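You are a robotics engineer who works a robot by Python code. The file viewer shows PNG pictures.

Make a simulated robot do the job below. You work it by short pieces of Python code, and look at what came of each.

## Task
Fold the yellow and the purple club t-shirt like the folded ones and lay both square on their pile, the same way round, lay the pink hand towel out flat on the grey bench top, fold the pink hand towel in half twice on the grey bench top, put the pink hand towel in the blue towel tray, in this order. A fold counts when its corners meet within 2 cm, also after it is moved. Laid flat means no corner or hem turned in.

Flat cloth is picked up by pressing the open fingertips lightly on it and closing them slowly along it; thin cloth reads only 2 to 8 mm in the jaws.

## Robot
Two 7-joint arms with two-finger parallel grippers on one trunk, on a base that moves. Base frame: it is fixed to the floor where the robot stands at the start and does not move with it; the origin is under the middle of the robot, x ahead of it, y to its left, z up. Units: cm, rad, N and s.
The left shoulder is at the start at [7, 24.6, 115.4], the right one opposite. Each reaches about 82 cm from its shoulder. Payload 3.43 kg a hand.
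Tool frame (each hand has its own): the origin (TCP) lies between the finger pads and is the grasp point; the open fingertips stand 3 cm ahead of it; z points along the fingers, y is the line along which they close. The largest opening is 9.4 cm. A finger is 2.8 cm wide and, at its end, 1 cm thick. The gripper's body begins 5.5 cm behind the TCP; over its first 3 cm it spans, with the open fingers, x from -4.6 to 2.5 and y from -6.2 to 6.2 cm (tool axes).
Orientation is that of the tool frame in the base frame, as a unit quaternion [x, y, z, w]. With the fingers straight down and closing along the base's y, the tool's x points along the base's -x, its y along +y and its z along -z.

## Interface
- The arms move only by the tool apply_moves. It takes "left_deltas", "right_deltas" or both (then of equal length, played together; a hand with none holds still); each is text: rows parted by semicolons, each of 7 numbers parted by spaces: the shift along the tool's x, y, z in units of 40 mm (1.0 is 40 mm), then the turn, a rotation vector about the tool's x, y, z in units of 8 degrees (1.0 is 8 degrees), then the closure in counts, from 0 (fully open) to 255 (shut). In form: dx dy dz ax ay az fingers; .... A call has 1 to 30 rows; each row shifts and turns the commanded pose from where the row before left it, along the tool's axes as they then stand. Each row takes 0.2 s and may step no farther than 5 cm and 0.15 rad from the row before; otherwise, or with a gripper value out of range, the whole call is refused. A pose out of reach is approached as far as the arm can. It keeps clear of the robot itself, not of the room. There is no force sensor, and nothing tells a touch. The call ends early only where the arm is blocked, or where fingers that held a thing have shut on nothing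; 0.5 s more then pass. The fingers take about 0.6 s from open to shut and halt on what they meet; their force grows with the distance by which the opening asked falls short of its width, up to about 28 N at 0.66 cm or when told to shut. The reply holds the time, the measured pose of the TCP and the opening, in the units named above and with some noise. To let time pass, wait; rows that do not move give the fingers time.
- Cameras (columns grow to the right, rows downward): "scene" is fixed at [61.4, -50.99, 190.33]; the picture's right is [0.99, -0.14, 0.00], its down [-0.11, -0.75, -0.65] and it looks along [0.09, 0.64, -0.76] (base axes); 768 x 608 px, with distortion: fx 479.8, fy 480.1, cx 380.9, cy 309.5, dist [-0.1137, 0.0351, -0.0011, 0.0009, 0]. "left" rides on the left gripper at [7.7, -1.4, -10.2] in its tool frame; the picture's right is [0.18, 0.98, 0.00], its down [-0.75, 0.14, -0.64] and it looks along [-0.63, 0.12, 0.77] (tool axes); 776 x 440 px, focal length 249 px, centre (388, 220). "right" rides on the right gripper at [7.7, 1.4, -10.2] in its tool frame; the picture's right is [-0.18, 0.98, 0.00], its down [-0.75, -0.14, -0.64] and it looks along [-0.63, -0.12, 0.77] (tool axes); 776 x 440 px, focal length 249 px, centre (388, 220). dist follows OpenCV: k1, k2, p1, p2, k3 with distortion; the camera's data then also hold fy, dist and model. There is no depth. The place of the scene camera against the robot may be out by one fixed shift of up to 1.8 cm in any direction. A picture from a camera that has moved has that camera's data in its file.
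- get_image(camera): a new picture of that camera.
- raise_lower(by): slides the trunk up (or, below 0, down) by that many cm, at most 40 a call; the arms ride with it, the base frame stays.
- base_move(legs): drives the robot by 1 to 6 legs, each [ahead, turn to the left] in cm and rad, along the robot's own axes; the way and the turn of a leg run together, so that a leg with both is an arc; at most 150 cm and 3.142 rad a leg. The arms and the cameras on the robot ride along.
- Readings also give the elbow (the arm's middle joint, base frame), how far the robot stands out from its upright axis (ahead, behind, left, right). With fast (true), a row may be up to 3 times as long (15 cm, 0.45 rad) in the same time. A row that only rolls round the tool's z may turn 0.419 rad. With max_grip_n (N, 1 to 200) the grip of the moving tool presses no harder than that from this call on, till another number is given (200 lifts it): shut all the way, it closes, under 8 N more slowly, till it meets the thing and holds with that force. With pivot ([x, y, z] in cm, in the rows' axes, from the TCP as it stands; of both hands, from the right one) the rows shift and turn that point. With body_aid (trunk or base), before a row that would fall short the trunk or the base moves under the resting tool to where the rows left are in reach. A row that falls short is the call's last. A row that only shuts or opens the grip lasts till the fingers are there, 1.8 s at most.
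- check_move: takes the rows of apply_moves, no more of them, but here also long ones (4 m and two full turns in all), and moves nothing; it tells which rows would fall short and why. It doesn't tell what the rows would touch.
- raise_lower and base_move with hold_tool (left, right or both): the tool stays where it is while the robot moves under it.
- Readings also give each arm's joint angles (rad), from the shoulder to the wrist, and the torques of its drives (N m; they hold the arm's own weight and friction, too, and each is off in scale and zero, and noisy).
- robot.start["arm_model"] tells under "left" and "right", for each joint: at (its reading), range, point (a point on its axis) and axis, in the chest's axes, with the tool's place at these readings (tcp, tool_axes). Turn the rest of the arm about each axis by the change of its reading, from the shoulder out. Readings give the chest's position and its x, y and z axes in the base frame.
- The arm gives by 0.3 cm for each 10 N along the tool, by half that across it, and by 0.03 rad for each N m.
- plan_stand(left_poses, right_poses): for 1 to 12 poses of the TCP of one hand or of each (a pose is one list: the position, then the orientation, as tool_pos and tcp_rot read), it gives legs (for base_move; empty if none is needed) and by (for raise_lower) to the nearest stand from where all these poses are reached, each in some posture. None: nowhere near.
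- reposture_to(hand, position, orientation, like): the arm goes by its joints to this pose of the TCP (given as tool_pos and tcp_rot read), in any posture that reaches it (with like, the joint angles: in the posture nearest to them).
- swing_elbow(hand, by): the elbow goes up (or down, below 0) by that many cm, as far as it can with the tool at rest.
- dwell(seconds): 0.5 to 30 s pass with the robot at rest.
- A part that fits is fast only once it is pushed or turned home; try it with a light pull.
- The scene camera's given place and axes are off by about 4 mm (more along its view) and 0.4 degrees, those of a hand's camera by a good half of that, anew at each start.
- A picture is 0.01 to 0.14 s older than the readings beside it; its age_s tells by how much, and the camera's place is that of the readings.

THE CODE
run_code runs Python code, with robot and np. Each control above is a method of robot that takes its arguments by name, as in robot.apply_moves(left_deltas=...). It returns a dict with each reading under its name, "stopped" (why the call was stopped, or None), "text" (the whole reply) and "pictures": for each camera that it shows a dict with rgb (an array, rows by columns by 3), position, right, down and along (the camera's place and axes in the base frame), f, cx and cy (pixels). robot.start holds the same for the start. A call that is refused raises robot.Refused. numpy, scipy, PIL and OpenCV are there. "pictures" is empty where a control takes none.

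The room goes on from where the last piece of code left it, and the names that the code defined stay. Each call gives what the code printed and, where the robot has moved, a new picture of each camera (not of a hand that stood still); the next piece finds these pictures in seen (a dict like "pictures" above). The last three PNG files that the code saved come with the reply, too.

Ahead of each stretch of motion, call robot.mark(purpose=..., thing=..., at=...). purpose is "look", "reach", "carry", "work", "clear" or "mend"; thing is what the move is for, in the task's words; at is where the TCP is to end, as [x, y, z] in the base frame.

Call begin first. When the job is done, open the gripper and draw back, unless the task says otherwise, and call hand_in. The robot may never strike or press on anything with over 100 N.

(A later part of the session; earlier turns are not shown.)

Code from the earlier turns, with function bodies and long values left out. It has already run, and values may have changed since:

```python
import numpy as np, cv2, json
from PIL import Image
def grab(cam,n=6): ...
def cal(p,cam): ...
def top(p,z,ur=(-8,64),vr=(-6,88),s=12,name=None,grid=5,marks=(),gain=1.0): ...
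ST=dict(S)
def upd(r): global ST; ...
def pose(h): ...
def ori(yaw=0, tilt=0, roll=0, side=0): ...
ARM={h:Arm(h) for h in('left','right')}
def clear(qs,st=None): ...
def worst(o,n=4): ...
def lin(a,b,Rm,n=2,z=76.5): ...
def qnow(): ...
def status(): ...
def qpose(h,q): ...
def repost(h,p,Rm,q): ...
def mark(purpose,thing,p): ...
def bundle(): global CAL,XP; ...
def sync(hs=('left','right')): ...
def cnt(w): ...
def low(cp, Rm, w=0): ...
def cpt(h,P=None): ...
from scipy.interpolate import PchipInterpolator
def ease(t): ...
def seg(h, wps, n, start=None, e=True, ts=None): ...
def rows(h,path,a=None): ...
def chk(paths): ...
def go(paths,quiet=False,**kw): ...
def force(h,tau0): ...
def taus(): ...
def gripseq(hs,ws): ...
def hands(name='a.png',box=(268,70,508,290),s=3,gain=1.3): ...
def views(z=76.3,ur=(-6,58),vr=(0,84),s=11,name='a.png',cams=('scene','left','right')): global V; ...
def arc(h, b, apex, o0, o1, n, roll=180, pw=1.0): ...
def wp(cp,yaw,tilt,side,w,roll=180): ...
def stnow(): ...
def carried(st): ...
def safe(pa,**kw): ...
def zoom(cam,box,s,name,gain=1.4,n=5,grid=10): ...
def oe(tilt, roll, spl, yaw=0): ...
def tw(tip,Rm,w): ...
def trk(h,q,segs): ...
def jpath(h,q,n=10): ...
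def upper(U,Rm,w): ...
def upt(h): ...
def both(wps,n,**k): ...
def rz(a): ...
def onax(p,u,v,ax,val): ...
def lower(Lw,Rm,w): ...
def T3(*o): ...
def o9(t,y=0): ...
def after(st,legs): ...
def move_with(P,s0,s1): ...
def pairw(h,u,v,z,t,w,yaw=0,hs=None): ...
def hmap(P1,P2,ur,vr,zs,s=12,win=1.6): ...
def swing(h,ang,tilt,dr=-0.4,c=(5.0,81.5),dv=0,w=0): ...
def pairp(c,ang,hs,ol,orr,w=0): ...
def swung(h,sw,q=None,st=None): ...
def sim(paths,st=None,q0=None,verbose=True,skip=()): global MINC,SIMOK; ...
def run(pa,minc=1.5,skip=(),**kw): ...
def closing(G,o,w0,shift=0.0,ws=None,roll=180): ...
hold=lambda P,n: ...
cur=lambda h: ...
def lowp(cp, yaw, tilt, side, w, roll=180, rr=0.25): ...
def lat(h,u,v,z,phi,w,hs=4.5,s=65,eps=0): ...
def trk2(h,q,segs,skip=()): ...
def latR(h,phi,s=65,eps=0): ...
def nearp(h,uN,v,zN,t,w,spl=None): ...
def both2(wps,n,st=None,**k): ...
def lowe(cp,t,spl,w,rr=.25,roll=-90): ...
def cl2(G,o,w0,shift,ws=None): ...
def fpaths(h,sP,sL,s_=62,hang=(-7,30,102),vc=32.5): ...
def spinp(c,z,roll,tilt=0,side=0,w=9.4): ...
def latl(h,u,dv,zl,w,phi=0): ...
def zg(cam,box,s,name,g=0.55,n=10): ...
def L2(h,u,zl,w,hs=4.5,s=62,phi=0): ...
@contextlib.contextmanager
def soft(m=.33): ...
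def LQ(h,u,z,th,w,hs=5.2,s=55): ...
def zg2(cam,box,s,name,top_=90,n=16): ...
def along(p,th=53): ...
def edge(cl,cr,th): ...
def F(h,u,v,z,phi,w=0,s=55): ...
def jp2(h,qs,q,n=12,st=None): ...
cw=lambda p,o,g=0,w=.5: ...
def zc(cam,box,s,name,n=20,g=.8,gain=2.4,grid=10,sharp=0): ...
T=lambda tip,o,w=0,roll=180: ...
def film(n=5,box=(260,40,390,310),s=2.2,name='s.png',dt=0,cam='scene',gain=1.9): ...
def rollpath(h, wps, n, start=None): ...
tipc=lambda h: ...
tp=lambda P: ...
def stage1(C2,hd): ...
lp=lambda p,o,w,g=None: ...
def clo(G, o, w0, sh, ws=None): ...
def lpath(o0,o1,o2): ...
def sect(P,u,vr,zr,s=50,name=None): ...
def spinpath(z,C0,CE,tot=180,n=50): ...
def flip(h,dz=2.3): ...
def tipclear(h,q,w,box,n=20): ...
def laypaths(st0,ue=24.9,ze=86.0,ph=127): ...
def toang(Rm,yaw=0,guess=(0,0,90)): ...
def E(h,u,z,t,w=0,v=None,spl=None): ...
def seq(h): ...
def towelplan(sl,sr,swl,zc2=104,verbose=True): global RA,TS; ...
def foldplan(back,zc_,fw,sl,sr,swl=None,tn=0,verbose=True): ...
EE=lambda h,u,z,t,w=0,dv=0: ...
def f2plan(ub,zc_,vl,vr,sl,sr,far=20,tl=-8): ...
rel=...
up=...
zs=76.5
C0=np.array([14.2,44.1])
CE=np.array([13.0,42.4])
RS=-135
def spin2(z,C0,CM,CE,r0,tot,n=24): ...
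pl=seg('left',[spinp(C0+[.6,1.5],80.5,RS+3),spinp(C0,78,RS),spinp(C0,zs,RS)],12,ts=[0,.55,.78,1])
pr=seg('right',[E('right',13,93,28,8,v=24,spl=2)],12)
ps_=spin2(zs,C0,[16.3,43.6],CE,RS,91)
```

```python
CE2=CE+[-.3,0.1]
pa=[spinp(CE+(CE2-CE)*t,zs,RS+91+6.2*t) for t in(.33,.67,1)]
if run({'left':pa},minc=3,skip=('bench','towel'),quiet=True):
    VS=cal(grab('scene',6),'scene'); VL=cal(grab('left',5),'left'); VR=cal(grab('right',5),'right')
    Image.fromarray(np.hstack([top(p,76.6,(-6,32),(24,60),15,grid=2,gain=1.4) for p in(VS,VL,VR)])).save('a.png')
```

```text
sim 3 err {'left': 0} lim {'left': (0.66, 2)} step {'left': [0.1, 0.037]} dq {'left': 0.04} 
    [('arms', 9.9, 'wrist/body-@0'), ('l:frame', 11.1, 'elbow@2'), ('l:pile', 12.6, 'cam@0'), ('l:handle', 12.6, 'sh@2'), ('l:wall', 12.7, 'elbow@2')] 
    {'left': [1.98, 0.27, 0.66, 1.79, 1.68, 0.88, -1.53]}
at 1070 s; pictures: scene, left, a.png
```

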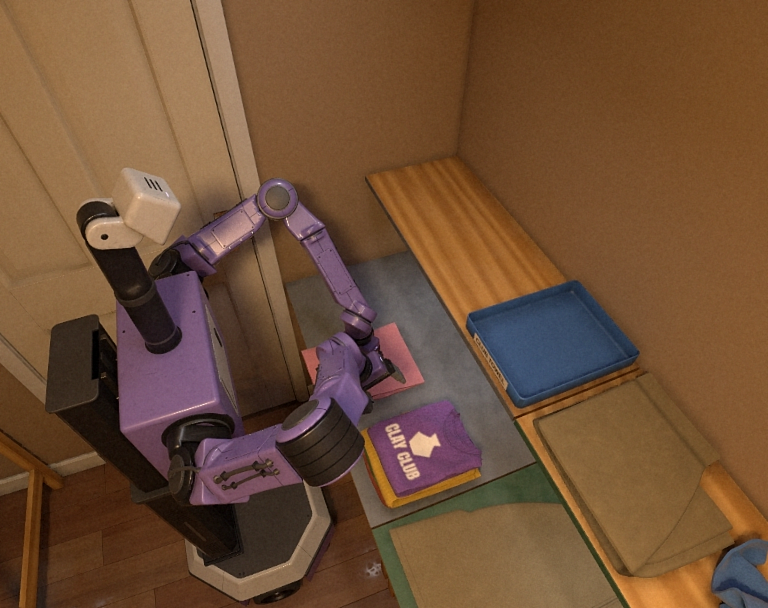

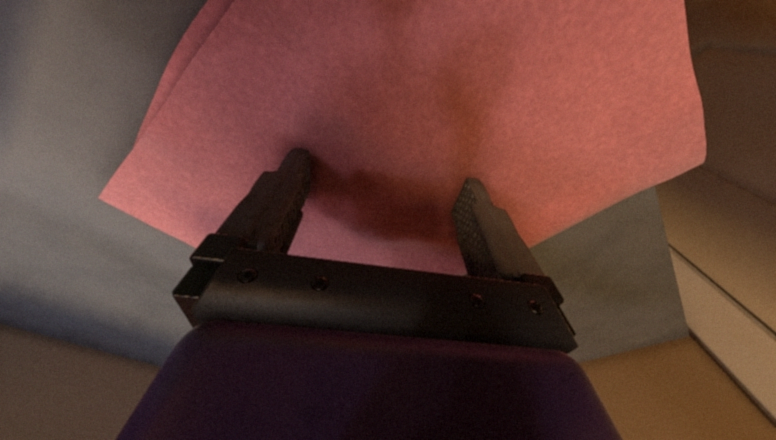

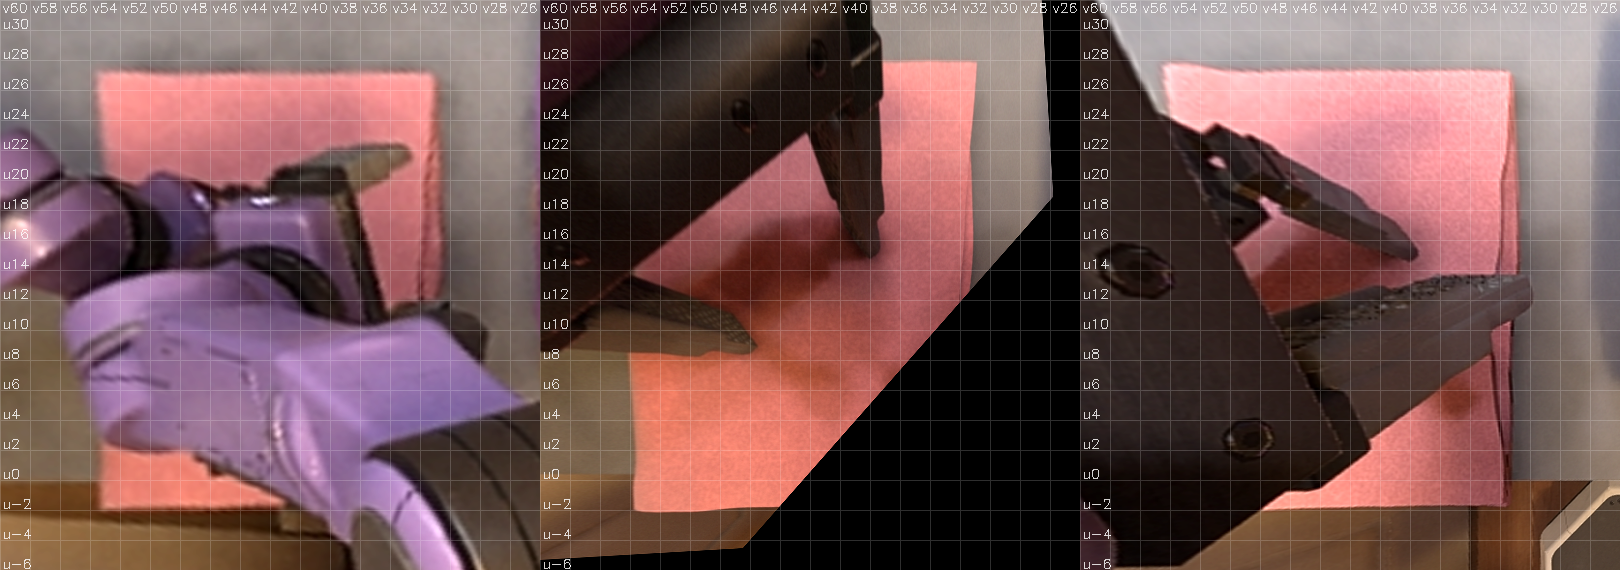

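```python
s0=stnow(); V={'left':51.3,'right':33.2}
for back,S in((-27,{'left':4,'right':9}),(-27,{'left':7,'right':10}),(-29,{'left':4,'right':9})):
  print('======',back,S)
  with soft():
    s1=after(s0,[[back,0]])
    ul=seg('left',[spinp(CE2,78.5,RS+97.2),E('left',17,85,18,8,v=46,spl=S['left'])],11); q=sim({'left':ul},skip=('bench','towel'))
    print([worst(clear(q,after(s0,[[x,0]])),1) for x in(-8,-16,-22)])
    st={'left':move_with(ul[-1],s0,s1),'right':move_with(cur('right'),s0,s1)}
    pa={h:seg(h,[upper([-.5,V[h],80.5],oe(60,-90,S[h]),7),upper([0.2,V[h],76.9],oe(60,-90,S[h]),6),E(h,-.4,76.6,60,v=V[h],spl=S[h])],20,start=st[h]) for h in ARM}
    q=sim(pa,s1,q,skip=('bench','towel'))
    pb={h:seg(h,[E(h,u,z,t,v=V[h],spl=S[h]) for u,z,t in((-3,79,50),(-6,84,30),(-5,86,5))],14,start=pa[h][-1]) for h in ARM}
    q=sim(pb,s1,q,skip=('bench','towel'))
    s2=after(s1,[[-back-5,0]])
    print([worst(clear(q,after(s1,[[x,0]])),2) for x in(10,-back-5)])
```

```text
====== -27 {'left': 4, 'right': 9}
sim 11 err {'left': 0} lim {'left': (0.51, 4)} step {'left': [1.3, 0.127]} dq {'left': 0.16} 
    [('arms', 7.7, 'cam/body+@5'), ('l:frame', 9.6, 'elbow@5'), ('l:wall', 11.5, 'elbow@5'), ('l:shelf', 12.3, 'wrist@1'), ('l:handle', 12.6, 'sh@10')] 
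    {'left': [2.3, 0.28, 0.57, 2.0, 1.44, 0.81, -0.32]}
[[('arms', 9.3, 'cam/body-')], [('arms', 9.3, 'cam/body-')], [('arms', 9.3, 'cam/body-')]]
sim 20 err {'left': 0, 'right': 0} lim {'left': (0.42, 4), 'right': (0.0, 5)} step {'left': [1.8, 0.061], 'right': [2.0, 0.045]} dq {'left': 0.16, 'right': 0.09} 
    [('arms', 3.7, 'cam/box@19'), ('l:handle', 10.4, 'elbow@16'), ('l:wall', 11.7, 'elbow@9'), ('r:pile', 13.0, 'body-@19'), ('l:frame', 16.3, 'elbow@12')] 
    {'left': [1.86, 0.21, 0.36, 1.84, -0.14, 1.24, 0.72], 'right': [1.74, -0.07, 0.57, 1.63, -2.51, -1.17, 1.32]}
sim 14 err {'left': 0, 'right': 0} lim {'left': (0.45, 4), 'right': (0.04, 5)} step {'left': [1.5, 0.104], 'right': [1.5, 0.104]} dq {'left': 0.41, 'right': 0.34} 
    [('arms', 3.7, 'cam/box@4'), ('l:handle', 11.3, 'elbow@0'), ('l:wall', 11.5, 'elbow@5'), ('r:pile', 13.1, 'body-@0'), ('r:chest', 16.0, 'elbow@8')] 
    {'left': [2.24, 0.29, 0.48, 1.65, 1.97, 0.97, -1.07], 'right': [2.0, 0.14, 0.85, 1.44, -0.7, -1.01, -0.33]}
[[('arms', 3.7, 'cam/box'), ('r:pile', 10.1, 'cam')], [('arms', 3.7, 'cam/box'), ('r:shelf', 8.4, 'wrist')]]
====== -27 {'left': 7, 'right': 10}
sim 11 err {'left': 0} lim {'left': (0.53, 4)} step {'left': [1.3, 0.129]} dq {'left': 0.16} 
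    [('arms', 7.5, 'cam/body+@5'), ('l:frame', 10.2, 'elbow@3'), ('l:wall', 12.0, 'elbow@3'), ('l:shelf', 12.3, 'wrist@1'), ('l:handle', 12.6, 'sh@10')] 
    {'left': [2.3, 0.23, 0.57, 1.98, 1.45, 0.86, -0.31]}
[[('arms', 8.7, 'wrist/box')], [('arms', 8.7, 'wrist/box')], [('arms', 8.7, 'wrist/box')]]
sim 20 err {'left': 0, 'right': 0} lim {'left': (0.43, 4), 'right': (0.0, 5)} step {'left': [1.8, 0.061], 'right': [2.0, 0.045]} dq {'left': 0.15, 'right': 0.1} 
    [('arms', 3.5, 'cam/box@19'), ('r:pile', 12.8, 'body-@19'), ('l:handle', 13.2, 'elbow@16'), ('l:wall', 13.8, 'elbow@0'), ('r:chest', 16.7, 'fa2@0')] 
    {'left': [1.88, 0.1, 0.31, 1.83, -0.03, 1.25, 0.77], 'right': [1.79, -0.14, 0.49, 1.63, -2.51, -1.13, 1.42]}
sim 14 err {'left': 0.01, 'right': 0} lim {'left': (0.47, 4), 'right': (0.04, 5)} step {'left': [1.5, 0.104], 'right': [1.5, 0.104]} dq {'left': 0.36, 'right': 0.58} 
    [('arms', 3.5, 'cam/box@8'), ('l:wall', 12.8, 'elbow@12'), ('r:pile', 13.0, 'body-@0'), ('r:chest', 13.6, 'elbow@8'), ('l:handle', 14.0, 'elbow@0')] 
    {'left': [2.24, 0.26, 0.48, 1.64, 1.94, 1.0, -1.04], 'right': [2.01, 0.14, 0.83, 1.45, -0.68, -0.98, -0.36]}
[[('arms', 3.5, 'cam/box'), ('r:pile', 9.9, 'cam')], [('arms', 3.5, 'cam/box'), ('r:shelf', 8.4, 'wrist')]]
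====== -29 {'left': 4, 'right': 9}
sim 11 err {'left': 0} lim {'left': (0.51, 4)} step {'left': [1.3, 0.127]} dq {'left': 0.16} 
    [('arms', 7.7, 'cam/body+@5'), ('l:frame', 9.6, 'elbow@5'), ('l:wall', 11.5, 'elbow@5'), ('l:shelf', 12.3, 'wrist@1'), ('l:handle', 12.6, 'sh@10')] 
    {'left': [2.3, 0.28, 0.57, 2.0, 1.44, 0.81, -0.32]}
[[('arms', 9.3, 'cam/body-')], [('arms', 9.3, 'cam/body-')], [('arms', 9.3, 'cam/body-')]]
sim 20 err {'left': 0, 'right': 0.01} lim {'left': (0.46, 4), 'right': (0.0, 5)} step {'left': [1.8, 0.06], 'right': [2.1, 0.045]} dq {'left': 0.15, 'right': 0.11} 
    [('arms', 3.7, 'cam/box@19'), ('l:handle', 9.8, 'elbow@16'), ('l:wall', 11.7, 'elbow@9'), ('r:pile', 13.0, 'body-@19'), ('r:chest', 16.7, 'fa2@0')] 
    {'left': [1.84, 0.22, 0.38, 1.77, -0.11, 1.18, 0.71], 'right': [1.76, -0.12, 0.52, 1.56, -2.51, -1.08, 1.33]}
sim 14 err {'left': 0, 'right': 0.01} lim {'left': (0.53, 4), 'right': (0.04, 5)} step {'left': [1.5, 0.104], 'right': [1.5, 0.104]} dq {'left': 0.4, 'right': 0.45} 
    [('arms', 3.7, 'cam/box@5'), ('l:handle', 10.8, 'elbow@0'), ('l:wall', 11.7, 'elbow@5'), ('r:pile', 13.1, 'body-@0'), ('r:chest', 14.9, 'elbow@8')] 
    {'left': [2.19, 0.28, 0.5, 1.55, 1.98, 1.01, -1.13], 'right': [1.97, 0.1, 0.83, 1.34, -0.63, -1.03, -0.4]}
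[[('arms', 3.7, 'cam/box'), ('r:pile', 10.1, 'cam')], [('arms', 3.7, 'cam/box'), ('r:shelf', 6.4, 'wrist')]]
at 1070 s; pictures: none, as the robot has not moved
```

```python
S={'left':1,'right':5}
ul=seg('left',[spinp(CE2,78.5,RS+97.2),E('left',17,85,18,8,v=47,spl=S['left'])],11)
mark('reach','pink hand towel',[-4,51.3,79])
if run({'left':ul},minc=3,skip=('bench','towel'),quiet=True):
    upd(robot.base_move(legs=[[-27,0]])); upd(robot.dwell(seconds=0.5)); sync(); 
    pa={h:seg(h,[upper([-.2,V[h],82.5],oe(60,-90,S[h]),7.5)],13) for h in ARM}
    if run(pa,minc=2.5,skip=('towel',)):
        VS=cal(grab('scene',6),'scene'); top(VS,76.6,(-6,32),(24,60),24,'a.png',grid=2,gain=1.4)
        VL=cal(grab('left',5),'left'); VR=cal(grab('right',5),'right')
        Image.fromarray(np.hstack([top(VL,76.6,(-6,14),(42,60),28,grid=2,gain=1.5),top(VR,76.6,(-6,14),(26,44),28,grid=2,gain=1.5)])).save('b.png')
```

```text
sim 11 err {'left': 0} lim {'left': (0.49, 4)} step {'left': [1.3, 0.126]} dq {'left': 0.16} 
    [('arms', 8.0, 'cam/body+@4'), ('l:frame', 8.2, 'elbow@10'), ('l:wall', 10.1, 'elbow@10'), ('l:shelf', 12.3, 'wrist@1'), ('l:handle', 12.6, 'sh@10')] 
    {'left': [2.3, 0.35, 0.55, 2.03, 1.42, 0.76, -0.34]}
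sim 13 err {'left': 0, 'right': 0} lim {'left': (0.43, 4), 'right': (0.25, 4)} step {'left': [1.1, 0.075], 'right': [2.1, 0.057]} dq {'left': 0.2, 'right': 0.11} 
    [('arms', 3.3, 'cam/box@12'), ('l:wall', 9.8, 'elbow@8'), ('l:handle', 10.0, 'elbow@12'), ('l:bench', 11.2, 'body+@12'), ('r:bench', 11.3, 'body+@12')] 
    {'left': [1.92, 0.33, 0.39, 1.97, -0.22, 1.25, 0.66], 'right': [1.79, -0.04, 0.65, 1.72, -2.35, -1.3, 1.27]}
err {'left': ([-0.03, -0.02, 0.1], 0.005), 'right': ([-0.03, 0.04, 0.07], 0.004)}
t 1078.4 stopped None chest [-59.8  32.4 113. ] 0.7
  left tip [-2.11 51.3  79.35] z [ 0.87  0.02 -0.5 ] grip 7.57 q [ 1.92  0.33  0.39  1.97 -0.22  1.25  0.65] sw 2.6 elb [-26.  66. 120.]
  right tip [-2.1  33.25 79.33] z [ 0.86  0.09 -0.5 ] grip 7.59 q [ 1.79 -0.04  0.65  1.72 -2.36 -1.31  1.27] sw 2.57 elb [-24.  11. 117.]
   [('arms', 3.4, 'cam/box'), ('l:handle', 10.0, 'elbow'), ('l:wall', 10.3, 'elbow'), ('l:bench', 11.3, 'body+'), ('r:bench', 11.3, 'body+')]
at 1078 s; pictures: scene, right, left, a.png, b.png
```

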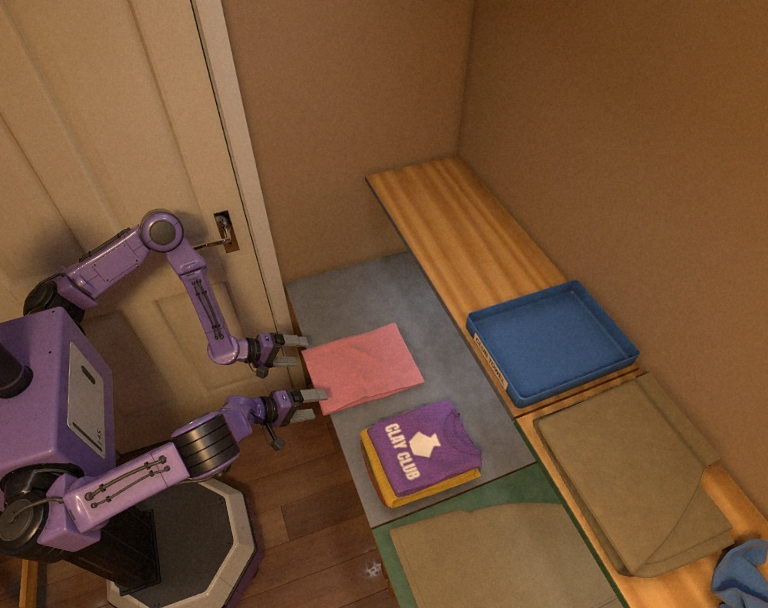

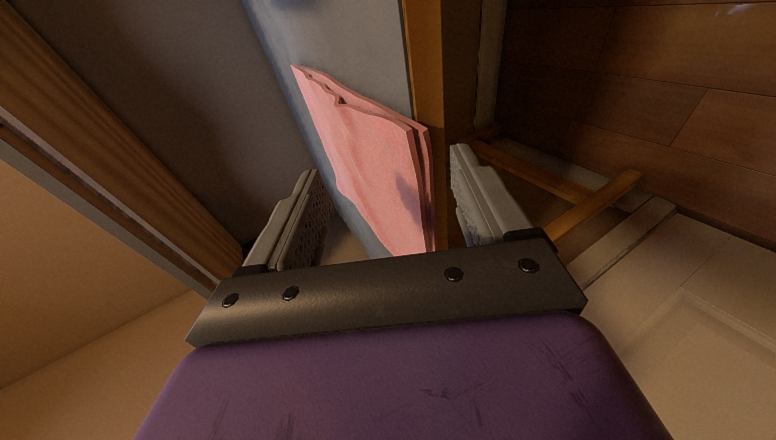

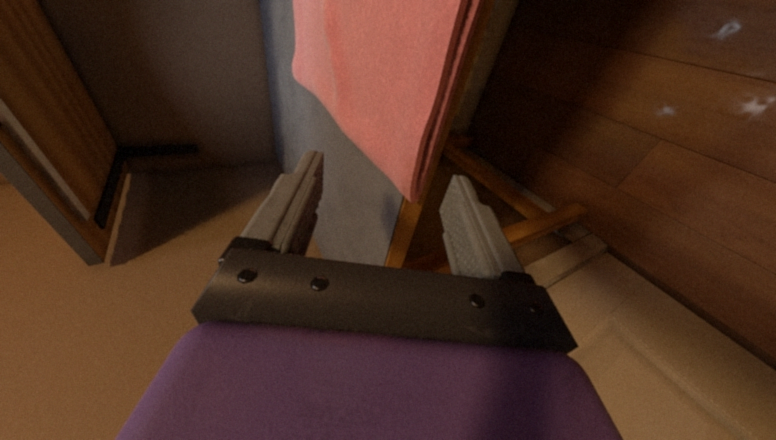

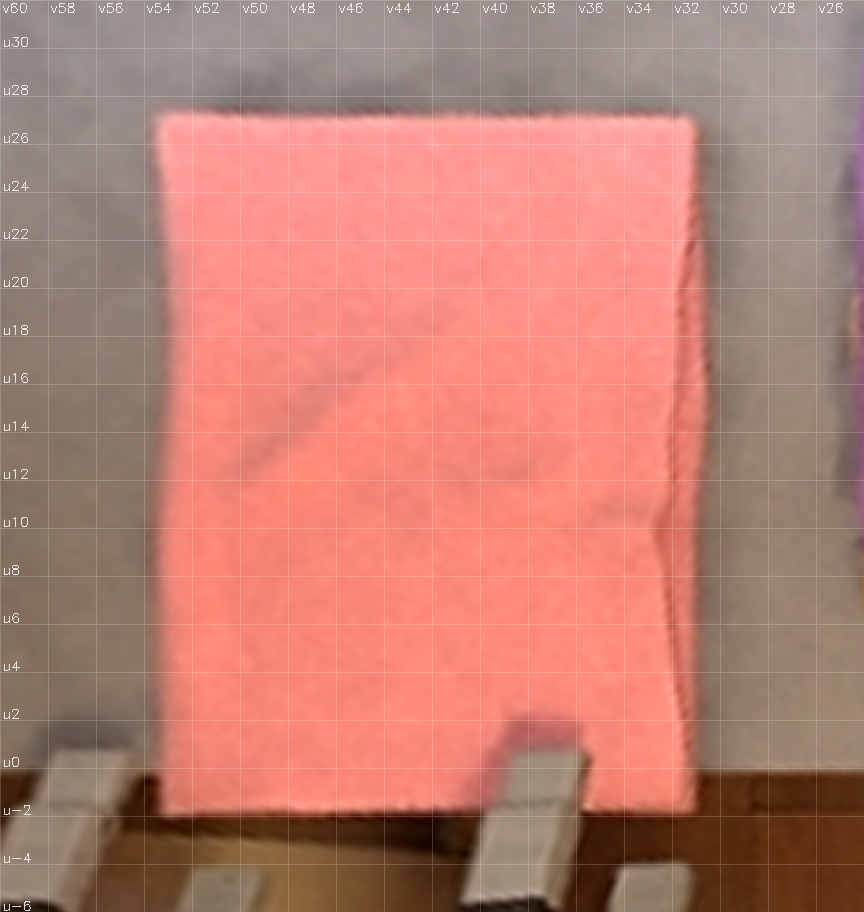

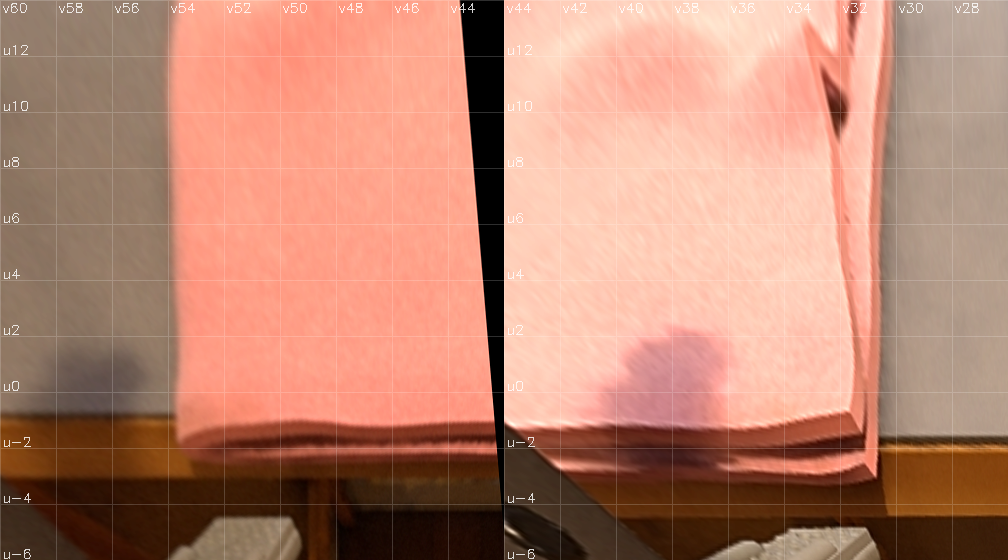

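```python
pa={h:seg(h,[upper([0.1,V[h],78.2],oe(60,-90,S[h]),7.3),upper([0.2,V[h],77.2],oe(60,-90,S[h]),4.5),upper([0.15,V[h],76.8],oe(60,-90,S[h]),1.0)],15,ts=[0,.38,.62,1],e=False) for h in ARM}
for h in pa: pa[h]+=[(pa[h][-1][0]+np.array([-.05*i,0,.03*i]),pa[h][-1][1],0) for i in(1,2,3)]
mark('reach','pink hand towel',pa['right'][-1][0])
if run(pa,minc=2,skip=('bench','towel'),quiet=True):
    print('grips',ST['left_grip_width'],ST['right_grip_width'])
    hands('a.png',box=(290,60,490,240),s=4)
    VS=cal(grab('scene',6),'scene'); top(VS,76.6,(-6,32),(24,60),24,'b.png',grid=2,gain=1.4)
```

```text
sim 18 err {'left': 0.01, 'right': 0.01} lim {'left': (0.58, 4), 'right': (0.33, 2)} step {'left': [1.2, 0], 'right': [1.2, 0]} dq {'left': 0.04, 'right': 0.03} 
    [('arms', 3.3, 'cam/box@3'), ('l:handle', 7.8, 'elbow@6'), ('l:wall', 10.6, 'elbow@0'), ('r:pile', 13.3, 'body-@14'), ('l:frame', 14.8, 'elbow@1')] 
    {'left': [1.82, 0.31, 0.41, 1.83, -0.23, 1.2, 0.68], 'right': [1.7, -0.07, 0.61, 1.59, -2.41, -1.23, 1.25]}
grips 0.76 0.55
at 1087 s; pictures: scene, right, left, a.png, b.png
```

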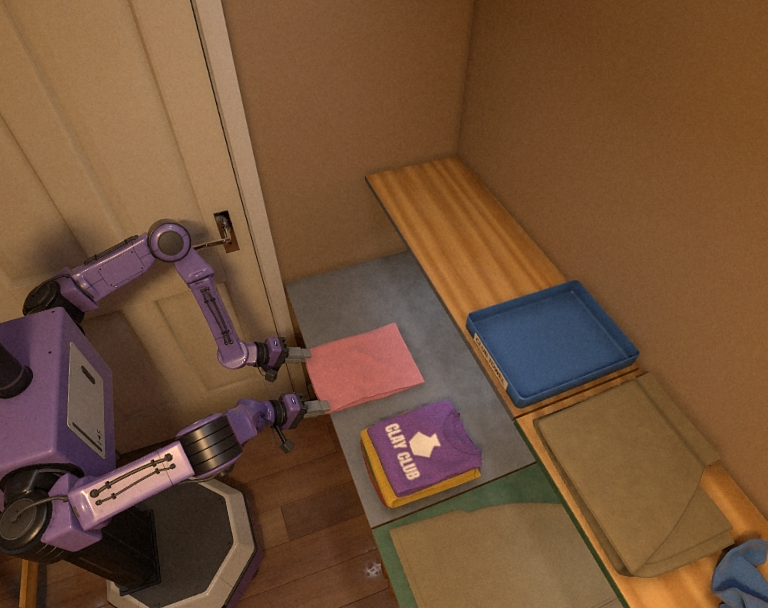

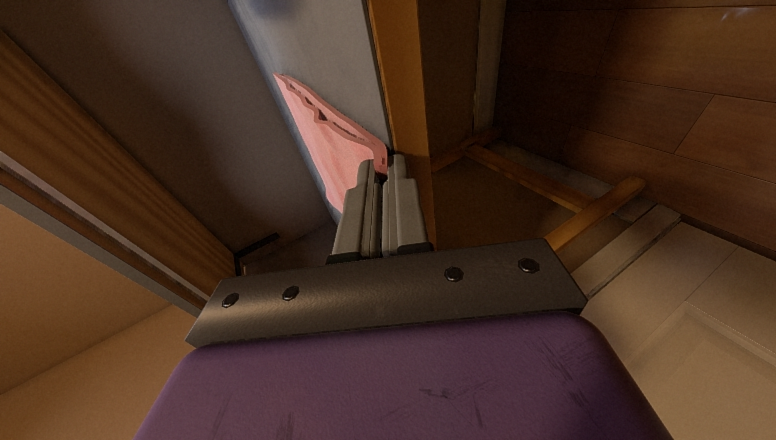

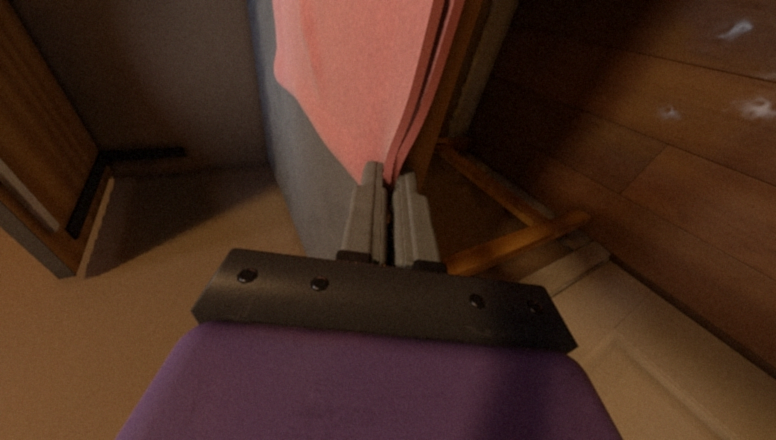

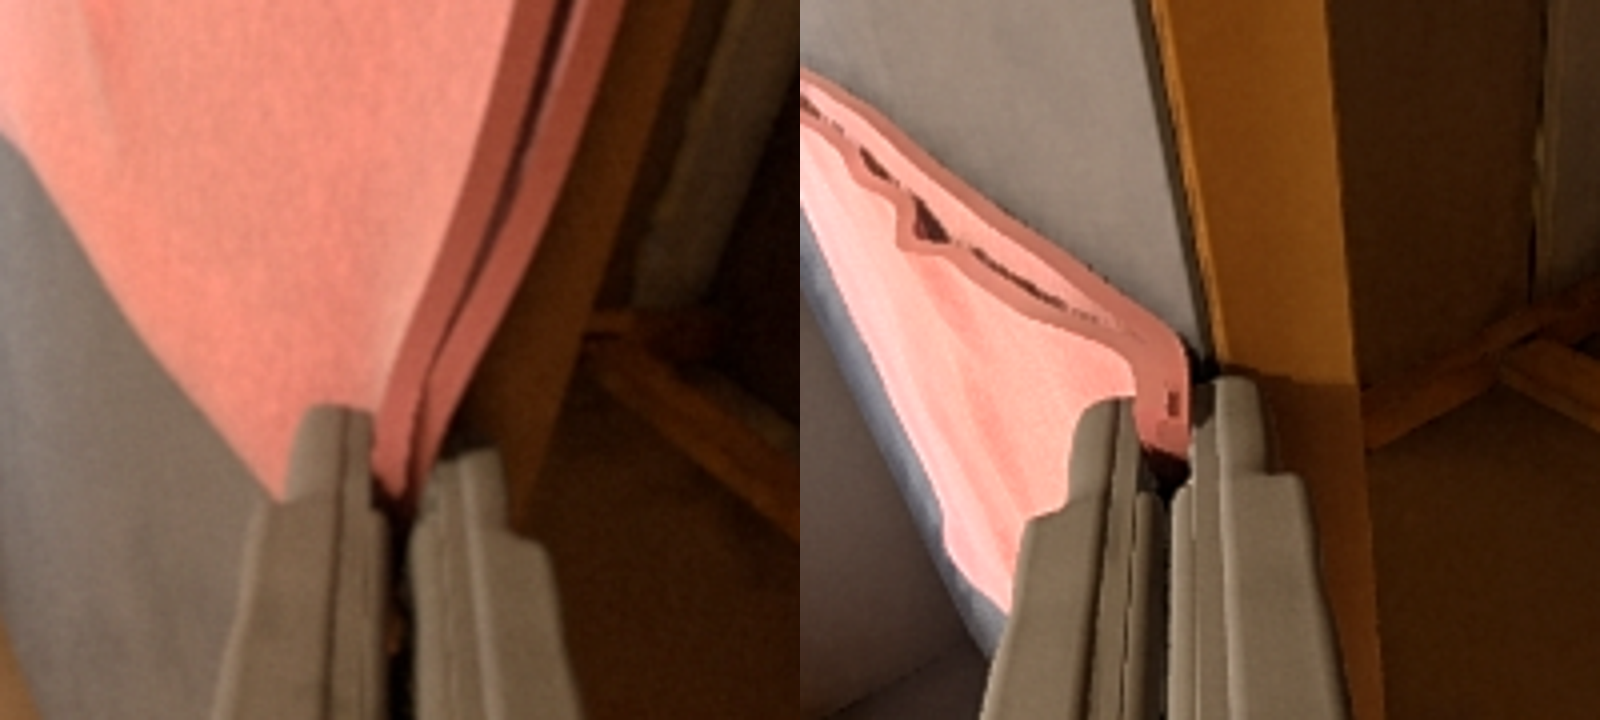

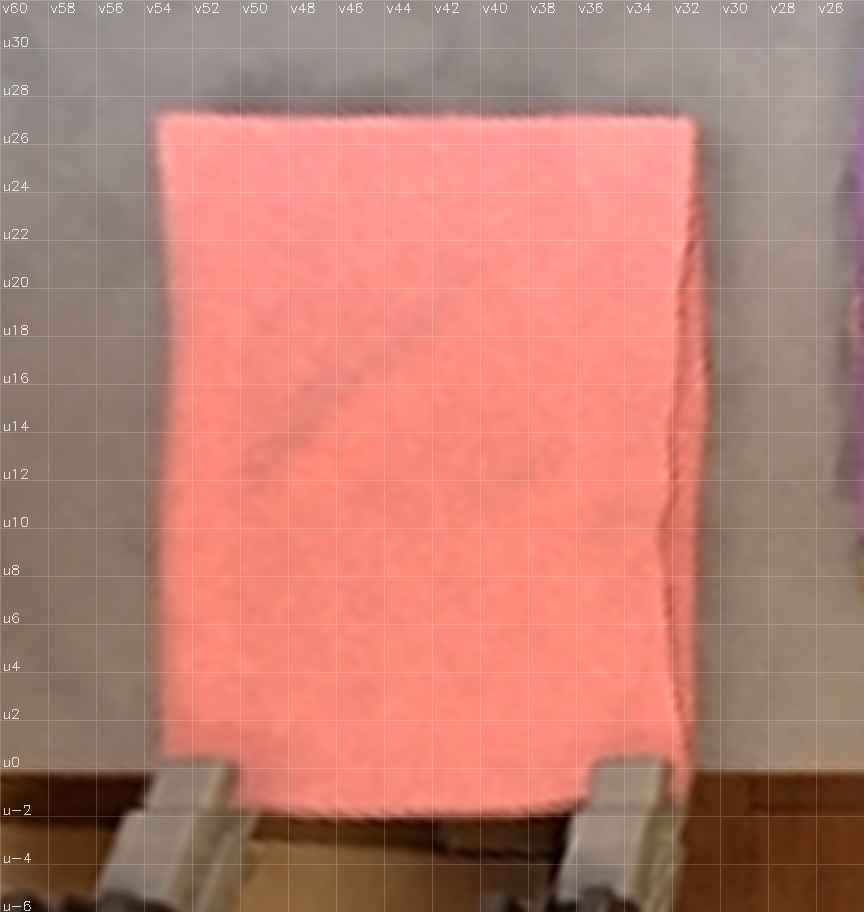

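```python
FV=dict(V); sp=dict(S); s0=stnow()
pa={h:seg(h,[EE(h,u,z,t) for u,z,t in((-2.5,79,52),(-3,84,32),(0.5,88.5,10))],15) for h in ARM}
with soft():
    q=sim(pa,skip=('bench','towel'))
    for x in(5,10,15,21):
        q=sim({h:hold(pa[h][-1],3) for h in ARM},after(s0,[[x,0]]),q,skip=('bench','towel'))
    s2=after(s0,[[21,0]])
    pb={h:seg(h,[EE(h,u,z,t) for u,z,t in((5,88.5,0),(10,85,-8),(14,81.5,-12),(18.3,78.6,-14),(22,79,-5))],20,start=pa[h][-1]) for h in ARM}
    q=sim(pb,s2,q,skip=('bench','towel'))
```

```text
sim 15 err {'left': 0.01, 'right': 0} lim {'left': (0.52, 4), 'right': (0.15, 5)} step {'left': [1.3, 0.082], 'right': [1.3, 0.082]} dq {'left': 0.41, 'right': 0.21} 
    [('arms', 3.3, 'cam/box@11'), ('l:handle', 8.6, 'elbow@0'), ('l:wall', 9.3, 'elbow@4'), ('r:pile', 13.6, 'body-@0'), ('l:frame', 14.7, 'elbow@1')] 
    {'left': [2.19, 0.3, 0.52, 1.48, 2.01, 0.97, -1.18], 'right': [1.91, 0.1, 0.96, 1.22, -0.79, -1.19, -0.29]}
sim 3 err {'left': 0, 'right': 0} lim {'left': (0.56, 5), 'right': (0.56, 2)} step {'left': [0, 0], 'right': [0, 0]} dq {'left': 0.25, 'right': 0.26} 
    [('arms', 3.3, 'cam/box@0'), ('l:wall', 10.4, 'elbow@0'), ('r:pile', 14.5, 'cam@0'), ('l:frame', 14.8, 'elbow@0'), ('l:handle', 17.2, 'ua2@0')] 
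    {'left': [2.32, 0.34, 0.47, 1.72, 1.97, 0.88, -1.03], 'right': [2.02, 0.16, 0.92, 1.48, -0.85, -1.1, -0.16]}
sim 3 err {'left': 0, 'right': 0.01} lim {'left': (0.53, 1), 'right': (0.59, 2)} step {'left': [0, 0], 'right': [0, 0]} dq {'left': 0.22, 'right': 0.22} 
    [('arms', 3.3, 'cam/box@0'), ('l:wall', 9.7, 'elbow@0'), ('l:frame', 12.4, 'elbow@0'), ('r:pile', 14.5, 'cam@0'), ('l:handle', 16.8, 'ua1@0')] 
    {'left': [2.44, 0.36, 0.43, 1.94, 1.93, 0.79, -0.88], 'right': [2.11, 0.19, 0.9, 1.7, -0.92, -1.03, -0.02]}
sim 3 err {'left': 0, 'right': 0} lim {'left': (0.38, 4), 'right': (0.6, 2)} step {'left': [0, 0], 'right': [0, 0]} dq {'left': 0.2, 'right': 0.19} 
    [('arms', 3.3, 'cam/box@0'), ('l:wall', 9.5, 'elbow@0'), ('l:frame', 10.6, 'elbow@0'), ('r:pile', 14.5, 'cam@0'), ('l:handle', 15.4, 'ua1@0')] 
    {'left': [2.55, 0.36, 0.38, 2.14, 1.88, 0.72, -0.73], 'right': [2.2, 0.19, 0.88, 1.89, -0.98, -0.96, 0.11]}
sim 3 err {'left': 0.01, 'right': 0} lim {'left': (0.16, 4), 'right': (0.42, 4)} step {'left': [0, 0], 'right': [0, 0]} dq {'left': 0.22, 'right': 0.2} 
    [('arms', 3.3, 'cam/box@0'), ('l:frame', 9.3, 'elbow@0'), ('l:wall', 9.8, 'elbow@0'), ('l:handle', 13.6, 'sh@0'), ('r:pile', 14.5, 'cam@0')] 
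    {'left': [2.68, 0.34, 0.35, 2.36, 1.82, 0.62, -0.54], 'right': [2.3, 0.18, 0.88, 2.09, -1.04, -0.88, 0.28]}
sim 20 err {'left': 0.01, 'right': 0.01} lim {'left': (0.19, 4), 'right': (0.28, 2)} step {'left': [2.1, 0.044], 'right': [2.1, 0.043]} dq {'left': 0.13, 'right': 0.18} 
    [('l:shelf', 2.9, 'wrist@19'), ('r:shelf', 3.0, 'wrist@19'), ('arms', 3.3, 'cam/box@18'), ('r:pile', 3.8, 'cam@15'), ('l:frame', 6.6, 'elbow@5')] 
    {'left': [1.82, 0.16, 0.54, 1.0, 2.12, 1.26, -1.52], 'right': [1.56, -0.11, 0.96, 0.61, -0.5, -1.47, -0.54]}
at 1087 s; pictures: none, as the robot has not moved
```

```python
pa={h:seg(h,[EE(h,u,z,t) for u,z,t in((-2.7,79,52),(-3.5,84,32),(2,88.8,5))],17) for h in ARM}
mark('work','pink hand towel',[18,33.2,81.5])
if run(pa,minc=2.5,skip=('bench','towel'),quiet=True):
    print('grips',ST['left_grip_width'],ST['right_grip_width'])
    VS=cal(grab('scene',4),'scene'); top(VS,76.6,(-6,32),(24,60),20,'a.png',grid=2,gain=1.4)
    if min(ST['left_grip_width'],ST['right_grip_width'])>.4:
        r=upd(robot.base_move(legs=[[21,0]],hold_tool='both')); upd(robot.dwell(seconds=0.5)); sync(); status()
        hands('b.png',box=(160,0,620,260),s=1.7)
```

```text
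sim 17 err {'left': 0.01, 'right': 0} lim {'left': (0.51, 4), 'right': (0.33, 2)} step {'left': [1.3, 0.08], 'right': [1.3, 0.08]} dq {'left': 0.42, 'right': 0.19} 
    [('arms', 3.3, 'cam/box@12'), ('l:handle', 8.6, 'elbow@0'), ('l:wall', 9.3, 'elbow@4'), ('r:pile', 13.6, 'body-@0'), ('l:frame', 14.7, 'elbow@1')] 
    {'left': [2.11, 0.26, 0.55, 1.29, 2.06, 1.15, -1.36], 'right': [1.83, 0.04, 1.01, 1.0, -0.65, -1.36, -0.38]}
grips 0.73 0.5
t 1097.7 stopped None chest [-38.8  32.7 113. ] 0.7
  left tip [ 1.97 51.34 88.81] z [ 0.09  0.02 -1.  ] grip 0.73 q [ 2.59  0.45  0.42  2.24  1.85  0.83 -0.74] sw 2.62 elb [-16.  69. 134.]
  right tip [ 2.01 33.29 88.82] z [ 0.09  0.09 -0.99] grip 0.5 q [ 2.19  0.25  0.94  1.98 -0.92 -1.03  0.16] sw 2.47 elb [ -7.   4. 128.]
   [('arms', 3.3, 'cam/box'), ('l:frame', 6.2, 'elbow'), ('l:wall', 7.1, 'elbow'), ('l:handle', 13.5, 'sh'), ('r:pile', 14.1, 'cam')]
at 1098 s; pictures: scene, right, left, a.png, b.png
```

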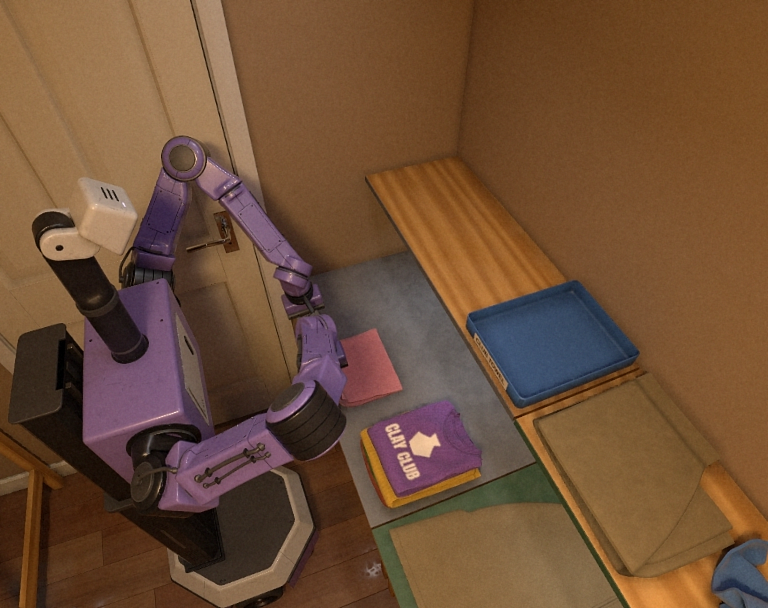

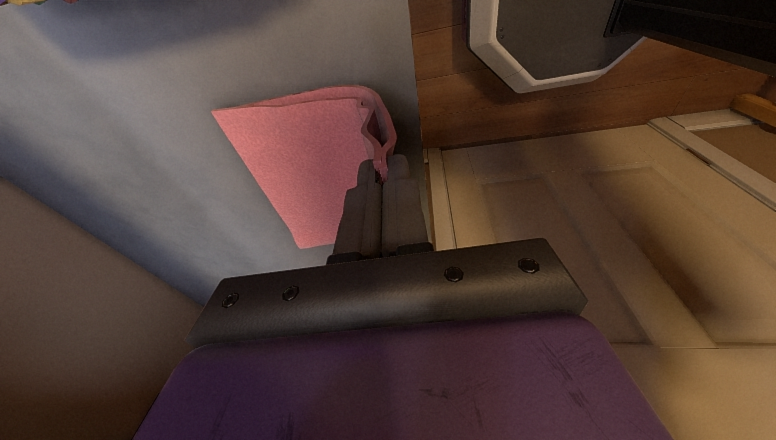

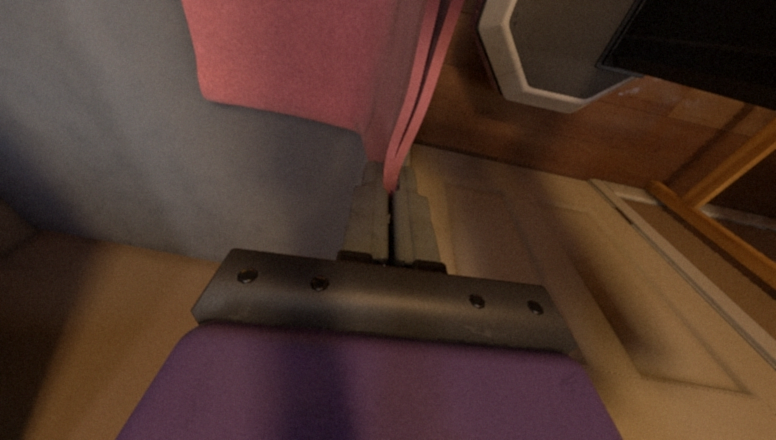

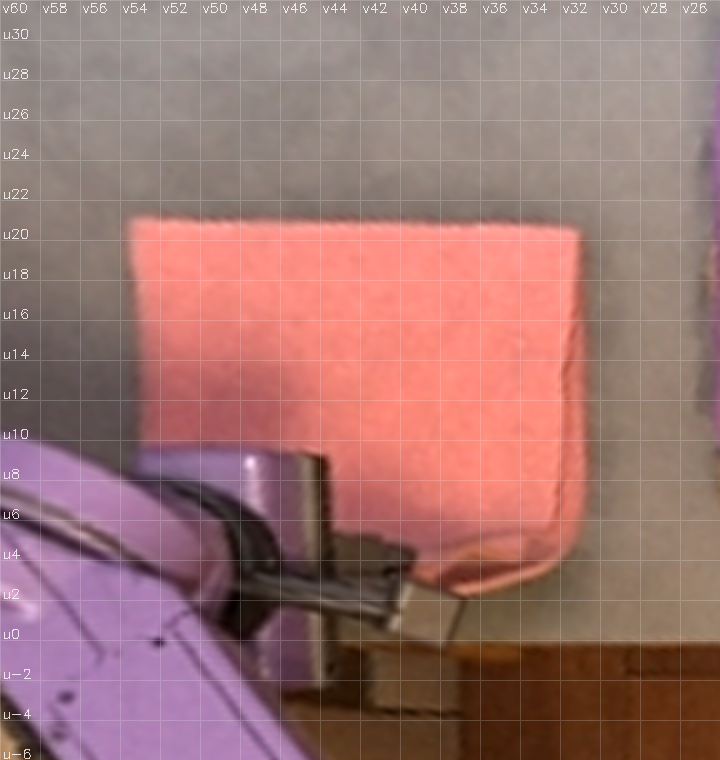

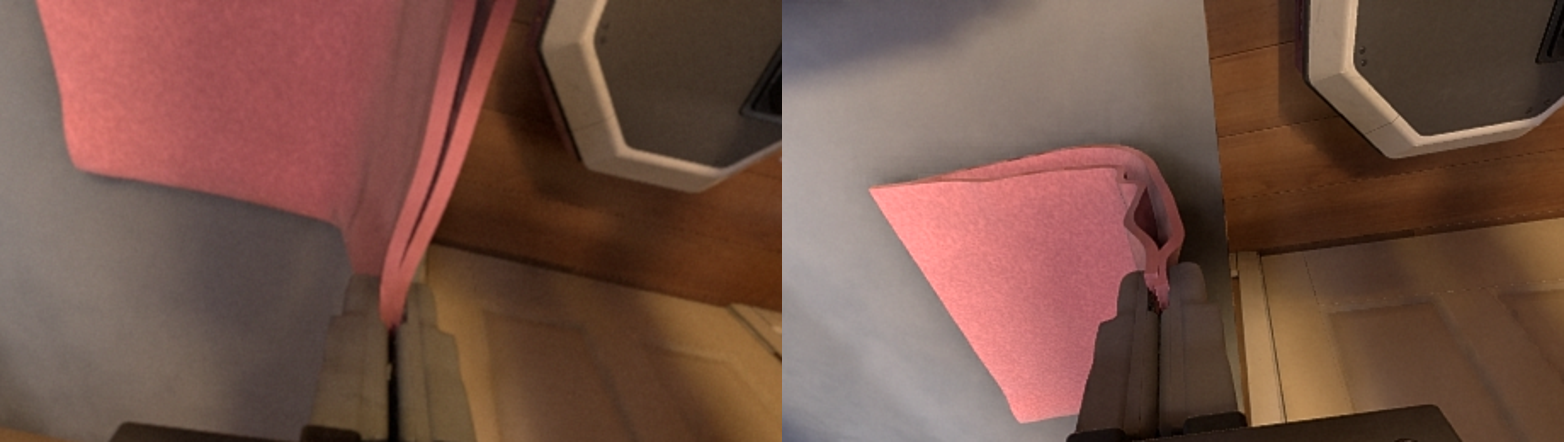

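```python
DU={'left':0,'right':-.4}
pb={h:seg(h,[EE(h,u+DU[h],z,t) for u,z,t in((5.5,87.6,-2),(9.8,84.5,-9),(14,81.3,-12))],13) for h in ARM}
if run(pb,minc=2.5,skip=('bench','towel')):
    PR=zc('right',(240,40,620,260),2.8,'a.png',n=6,gain=1.9); PL=zc('left',(240,40,620,260),2.8,'b.png',n=6,gain=1.6)
    Image.fromarray(np.hstack([top(PL,76.7,(0,24),(44,58),36,grid=2),top(PR,76.7,(0,24),(26,40),36,grid=2)])).save('c.png')
```

```text
sim 13 err {'left': 0, 'right': 0} lim {'left': (0.31, 4), 'right': (0.5, 2)} step {'left': [1.5, 0.035], 'right': [1.5, 0.036]} dq {'left': 0.09, 'right': 0.09} 
    [('arms', 3.3, 'cam/box@0'), ('l:frame', 5.6, 'elbow@3'), ('l:shelf', 6.0, 'wrist@12'), ('r:pile', 6.3, 'cam@12'), ('r:shelf', 6.4, 'wrist@12')] 
    {'left': [1.99, 0.28, 0.55, 1.38, 2.07, 1.27, -1.4], 'right': [1.72, 0.09, 1.0, 1.14, -0.53, -1.43, -0.32]}
err {'left': ([-0.05, 0.01, 0.02], 0.004), 'right': ([-0.0, -0.03, -0.01], 0.004)}
t 1100.8 stopped None chest [-38.8  32.7 113. ] 0.7
  left tip [13.96 51.29 81.31] z [-0.21  0.01 -0.98] grip 0.73 q [ 1.99  0.3   0.57  1.38  2.05  1.28 -1.39] sw 2.53 elb [ -5.  65. 122.]
  right tip [13.61 33.17 81.28] z [-0.2   0.09 -0.98] grip 0.5 q [ 1.72  0.1   0.99  1.15 -0.53 -1.42 -0.32] sw 2.25 elb [ -3.   8. 116.]
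   [('arms', 3.5, 'cam/box'), ('l:shelf', 6.1, 'wrist'), ('r:pile', 6.3, 'cam'), ('r:shelf', 6.5, 'wrist'), ('l:towel', 7.6, 'wrist')]
at 1101 s; pictures: scene, right, left, a.png, b.png, c.png
```

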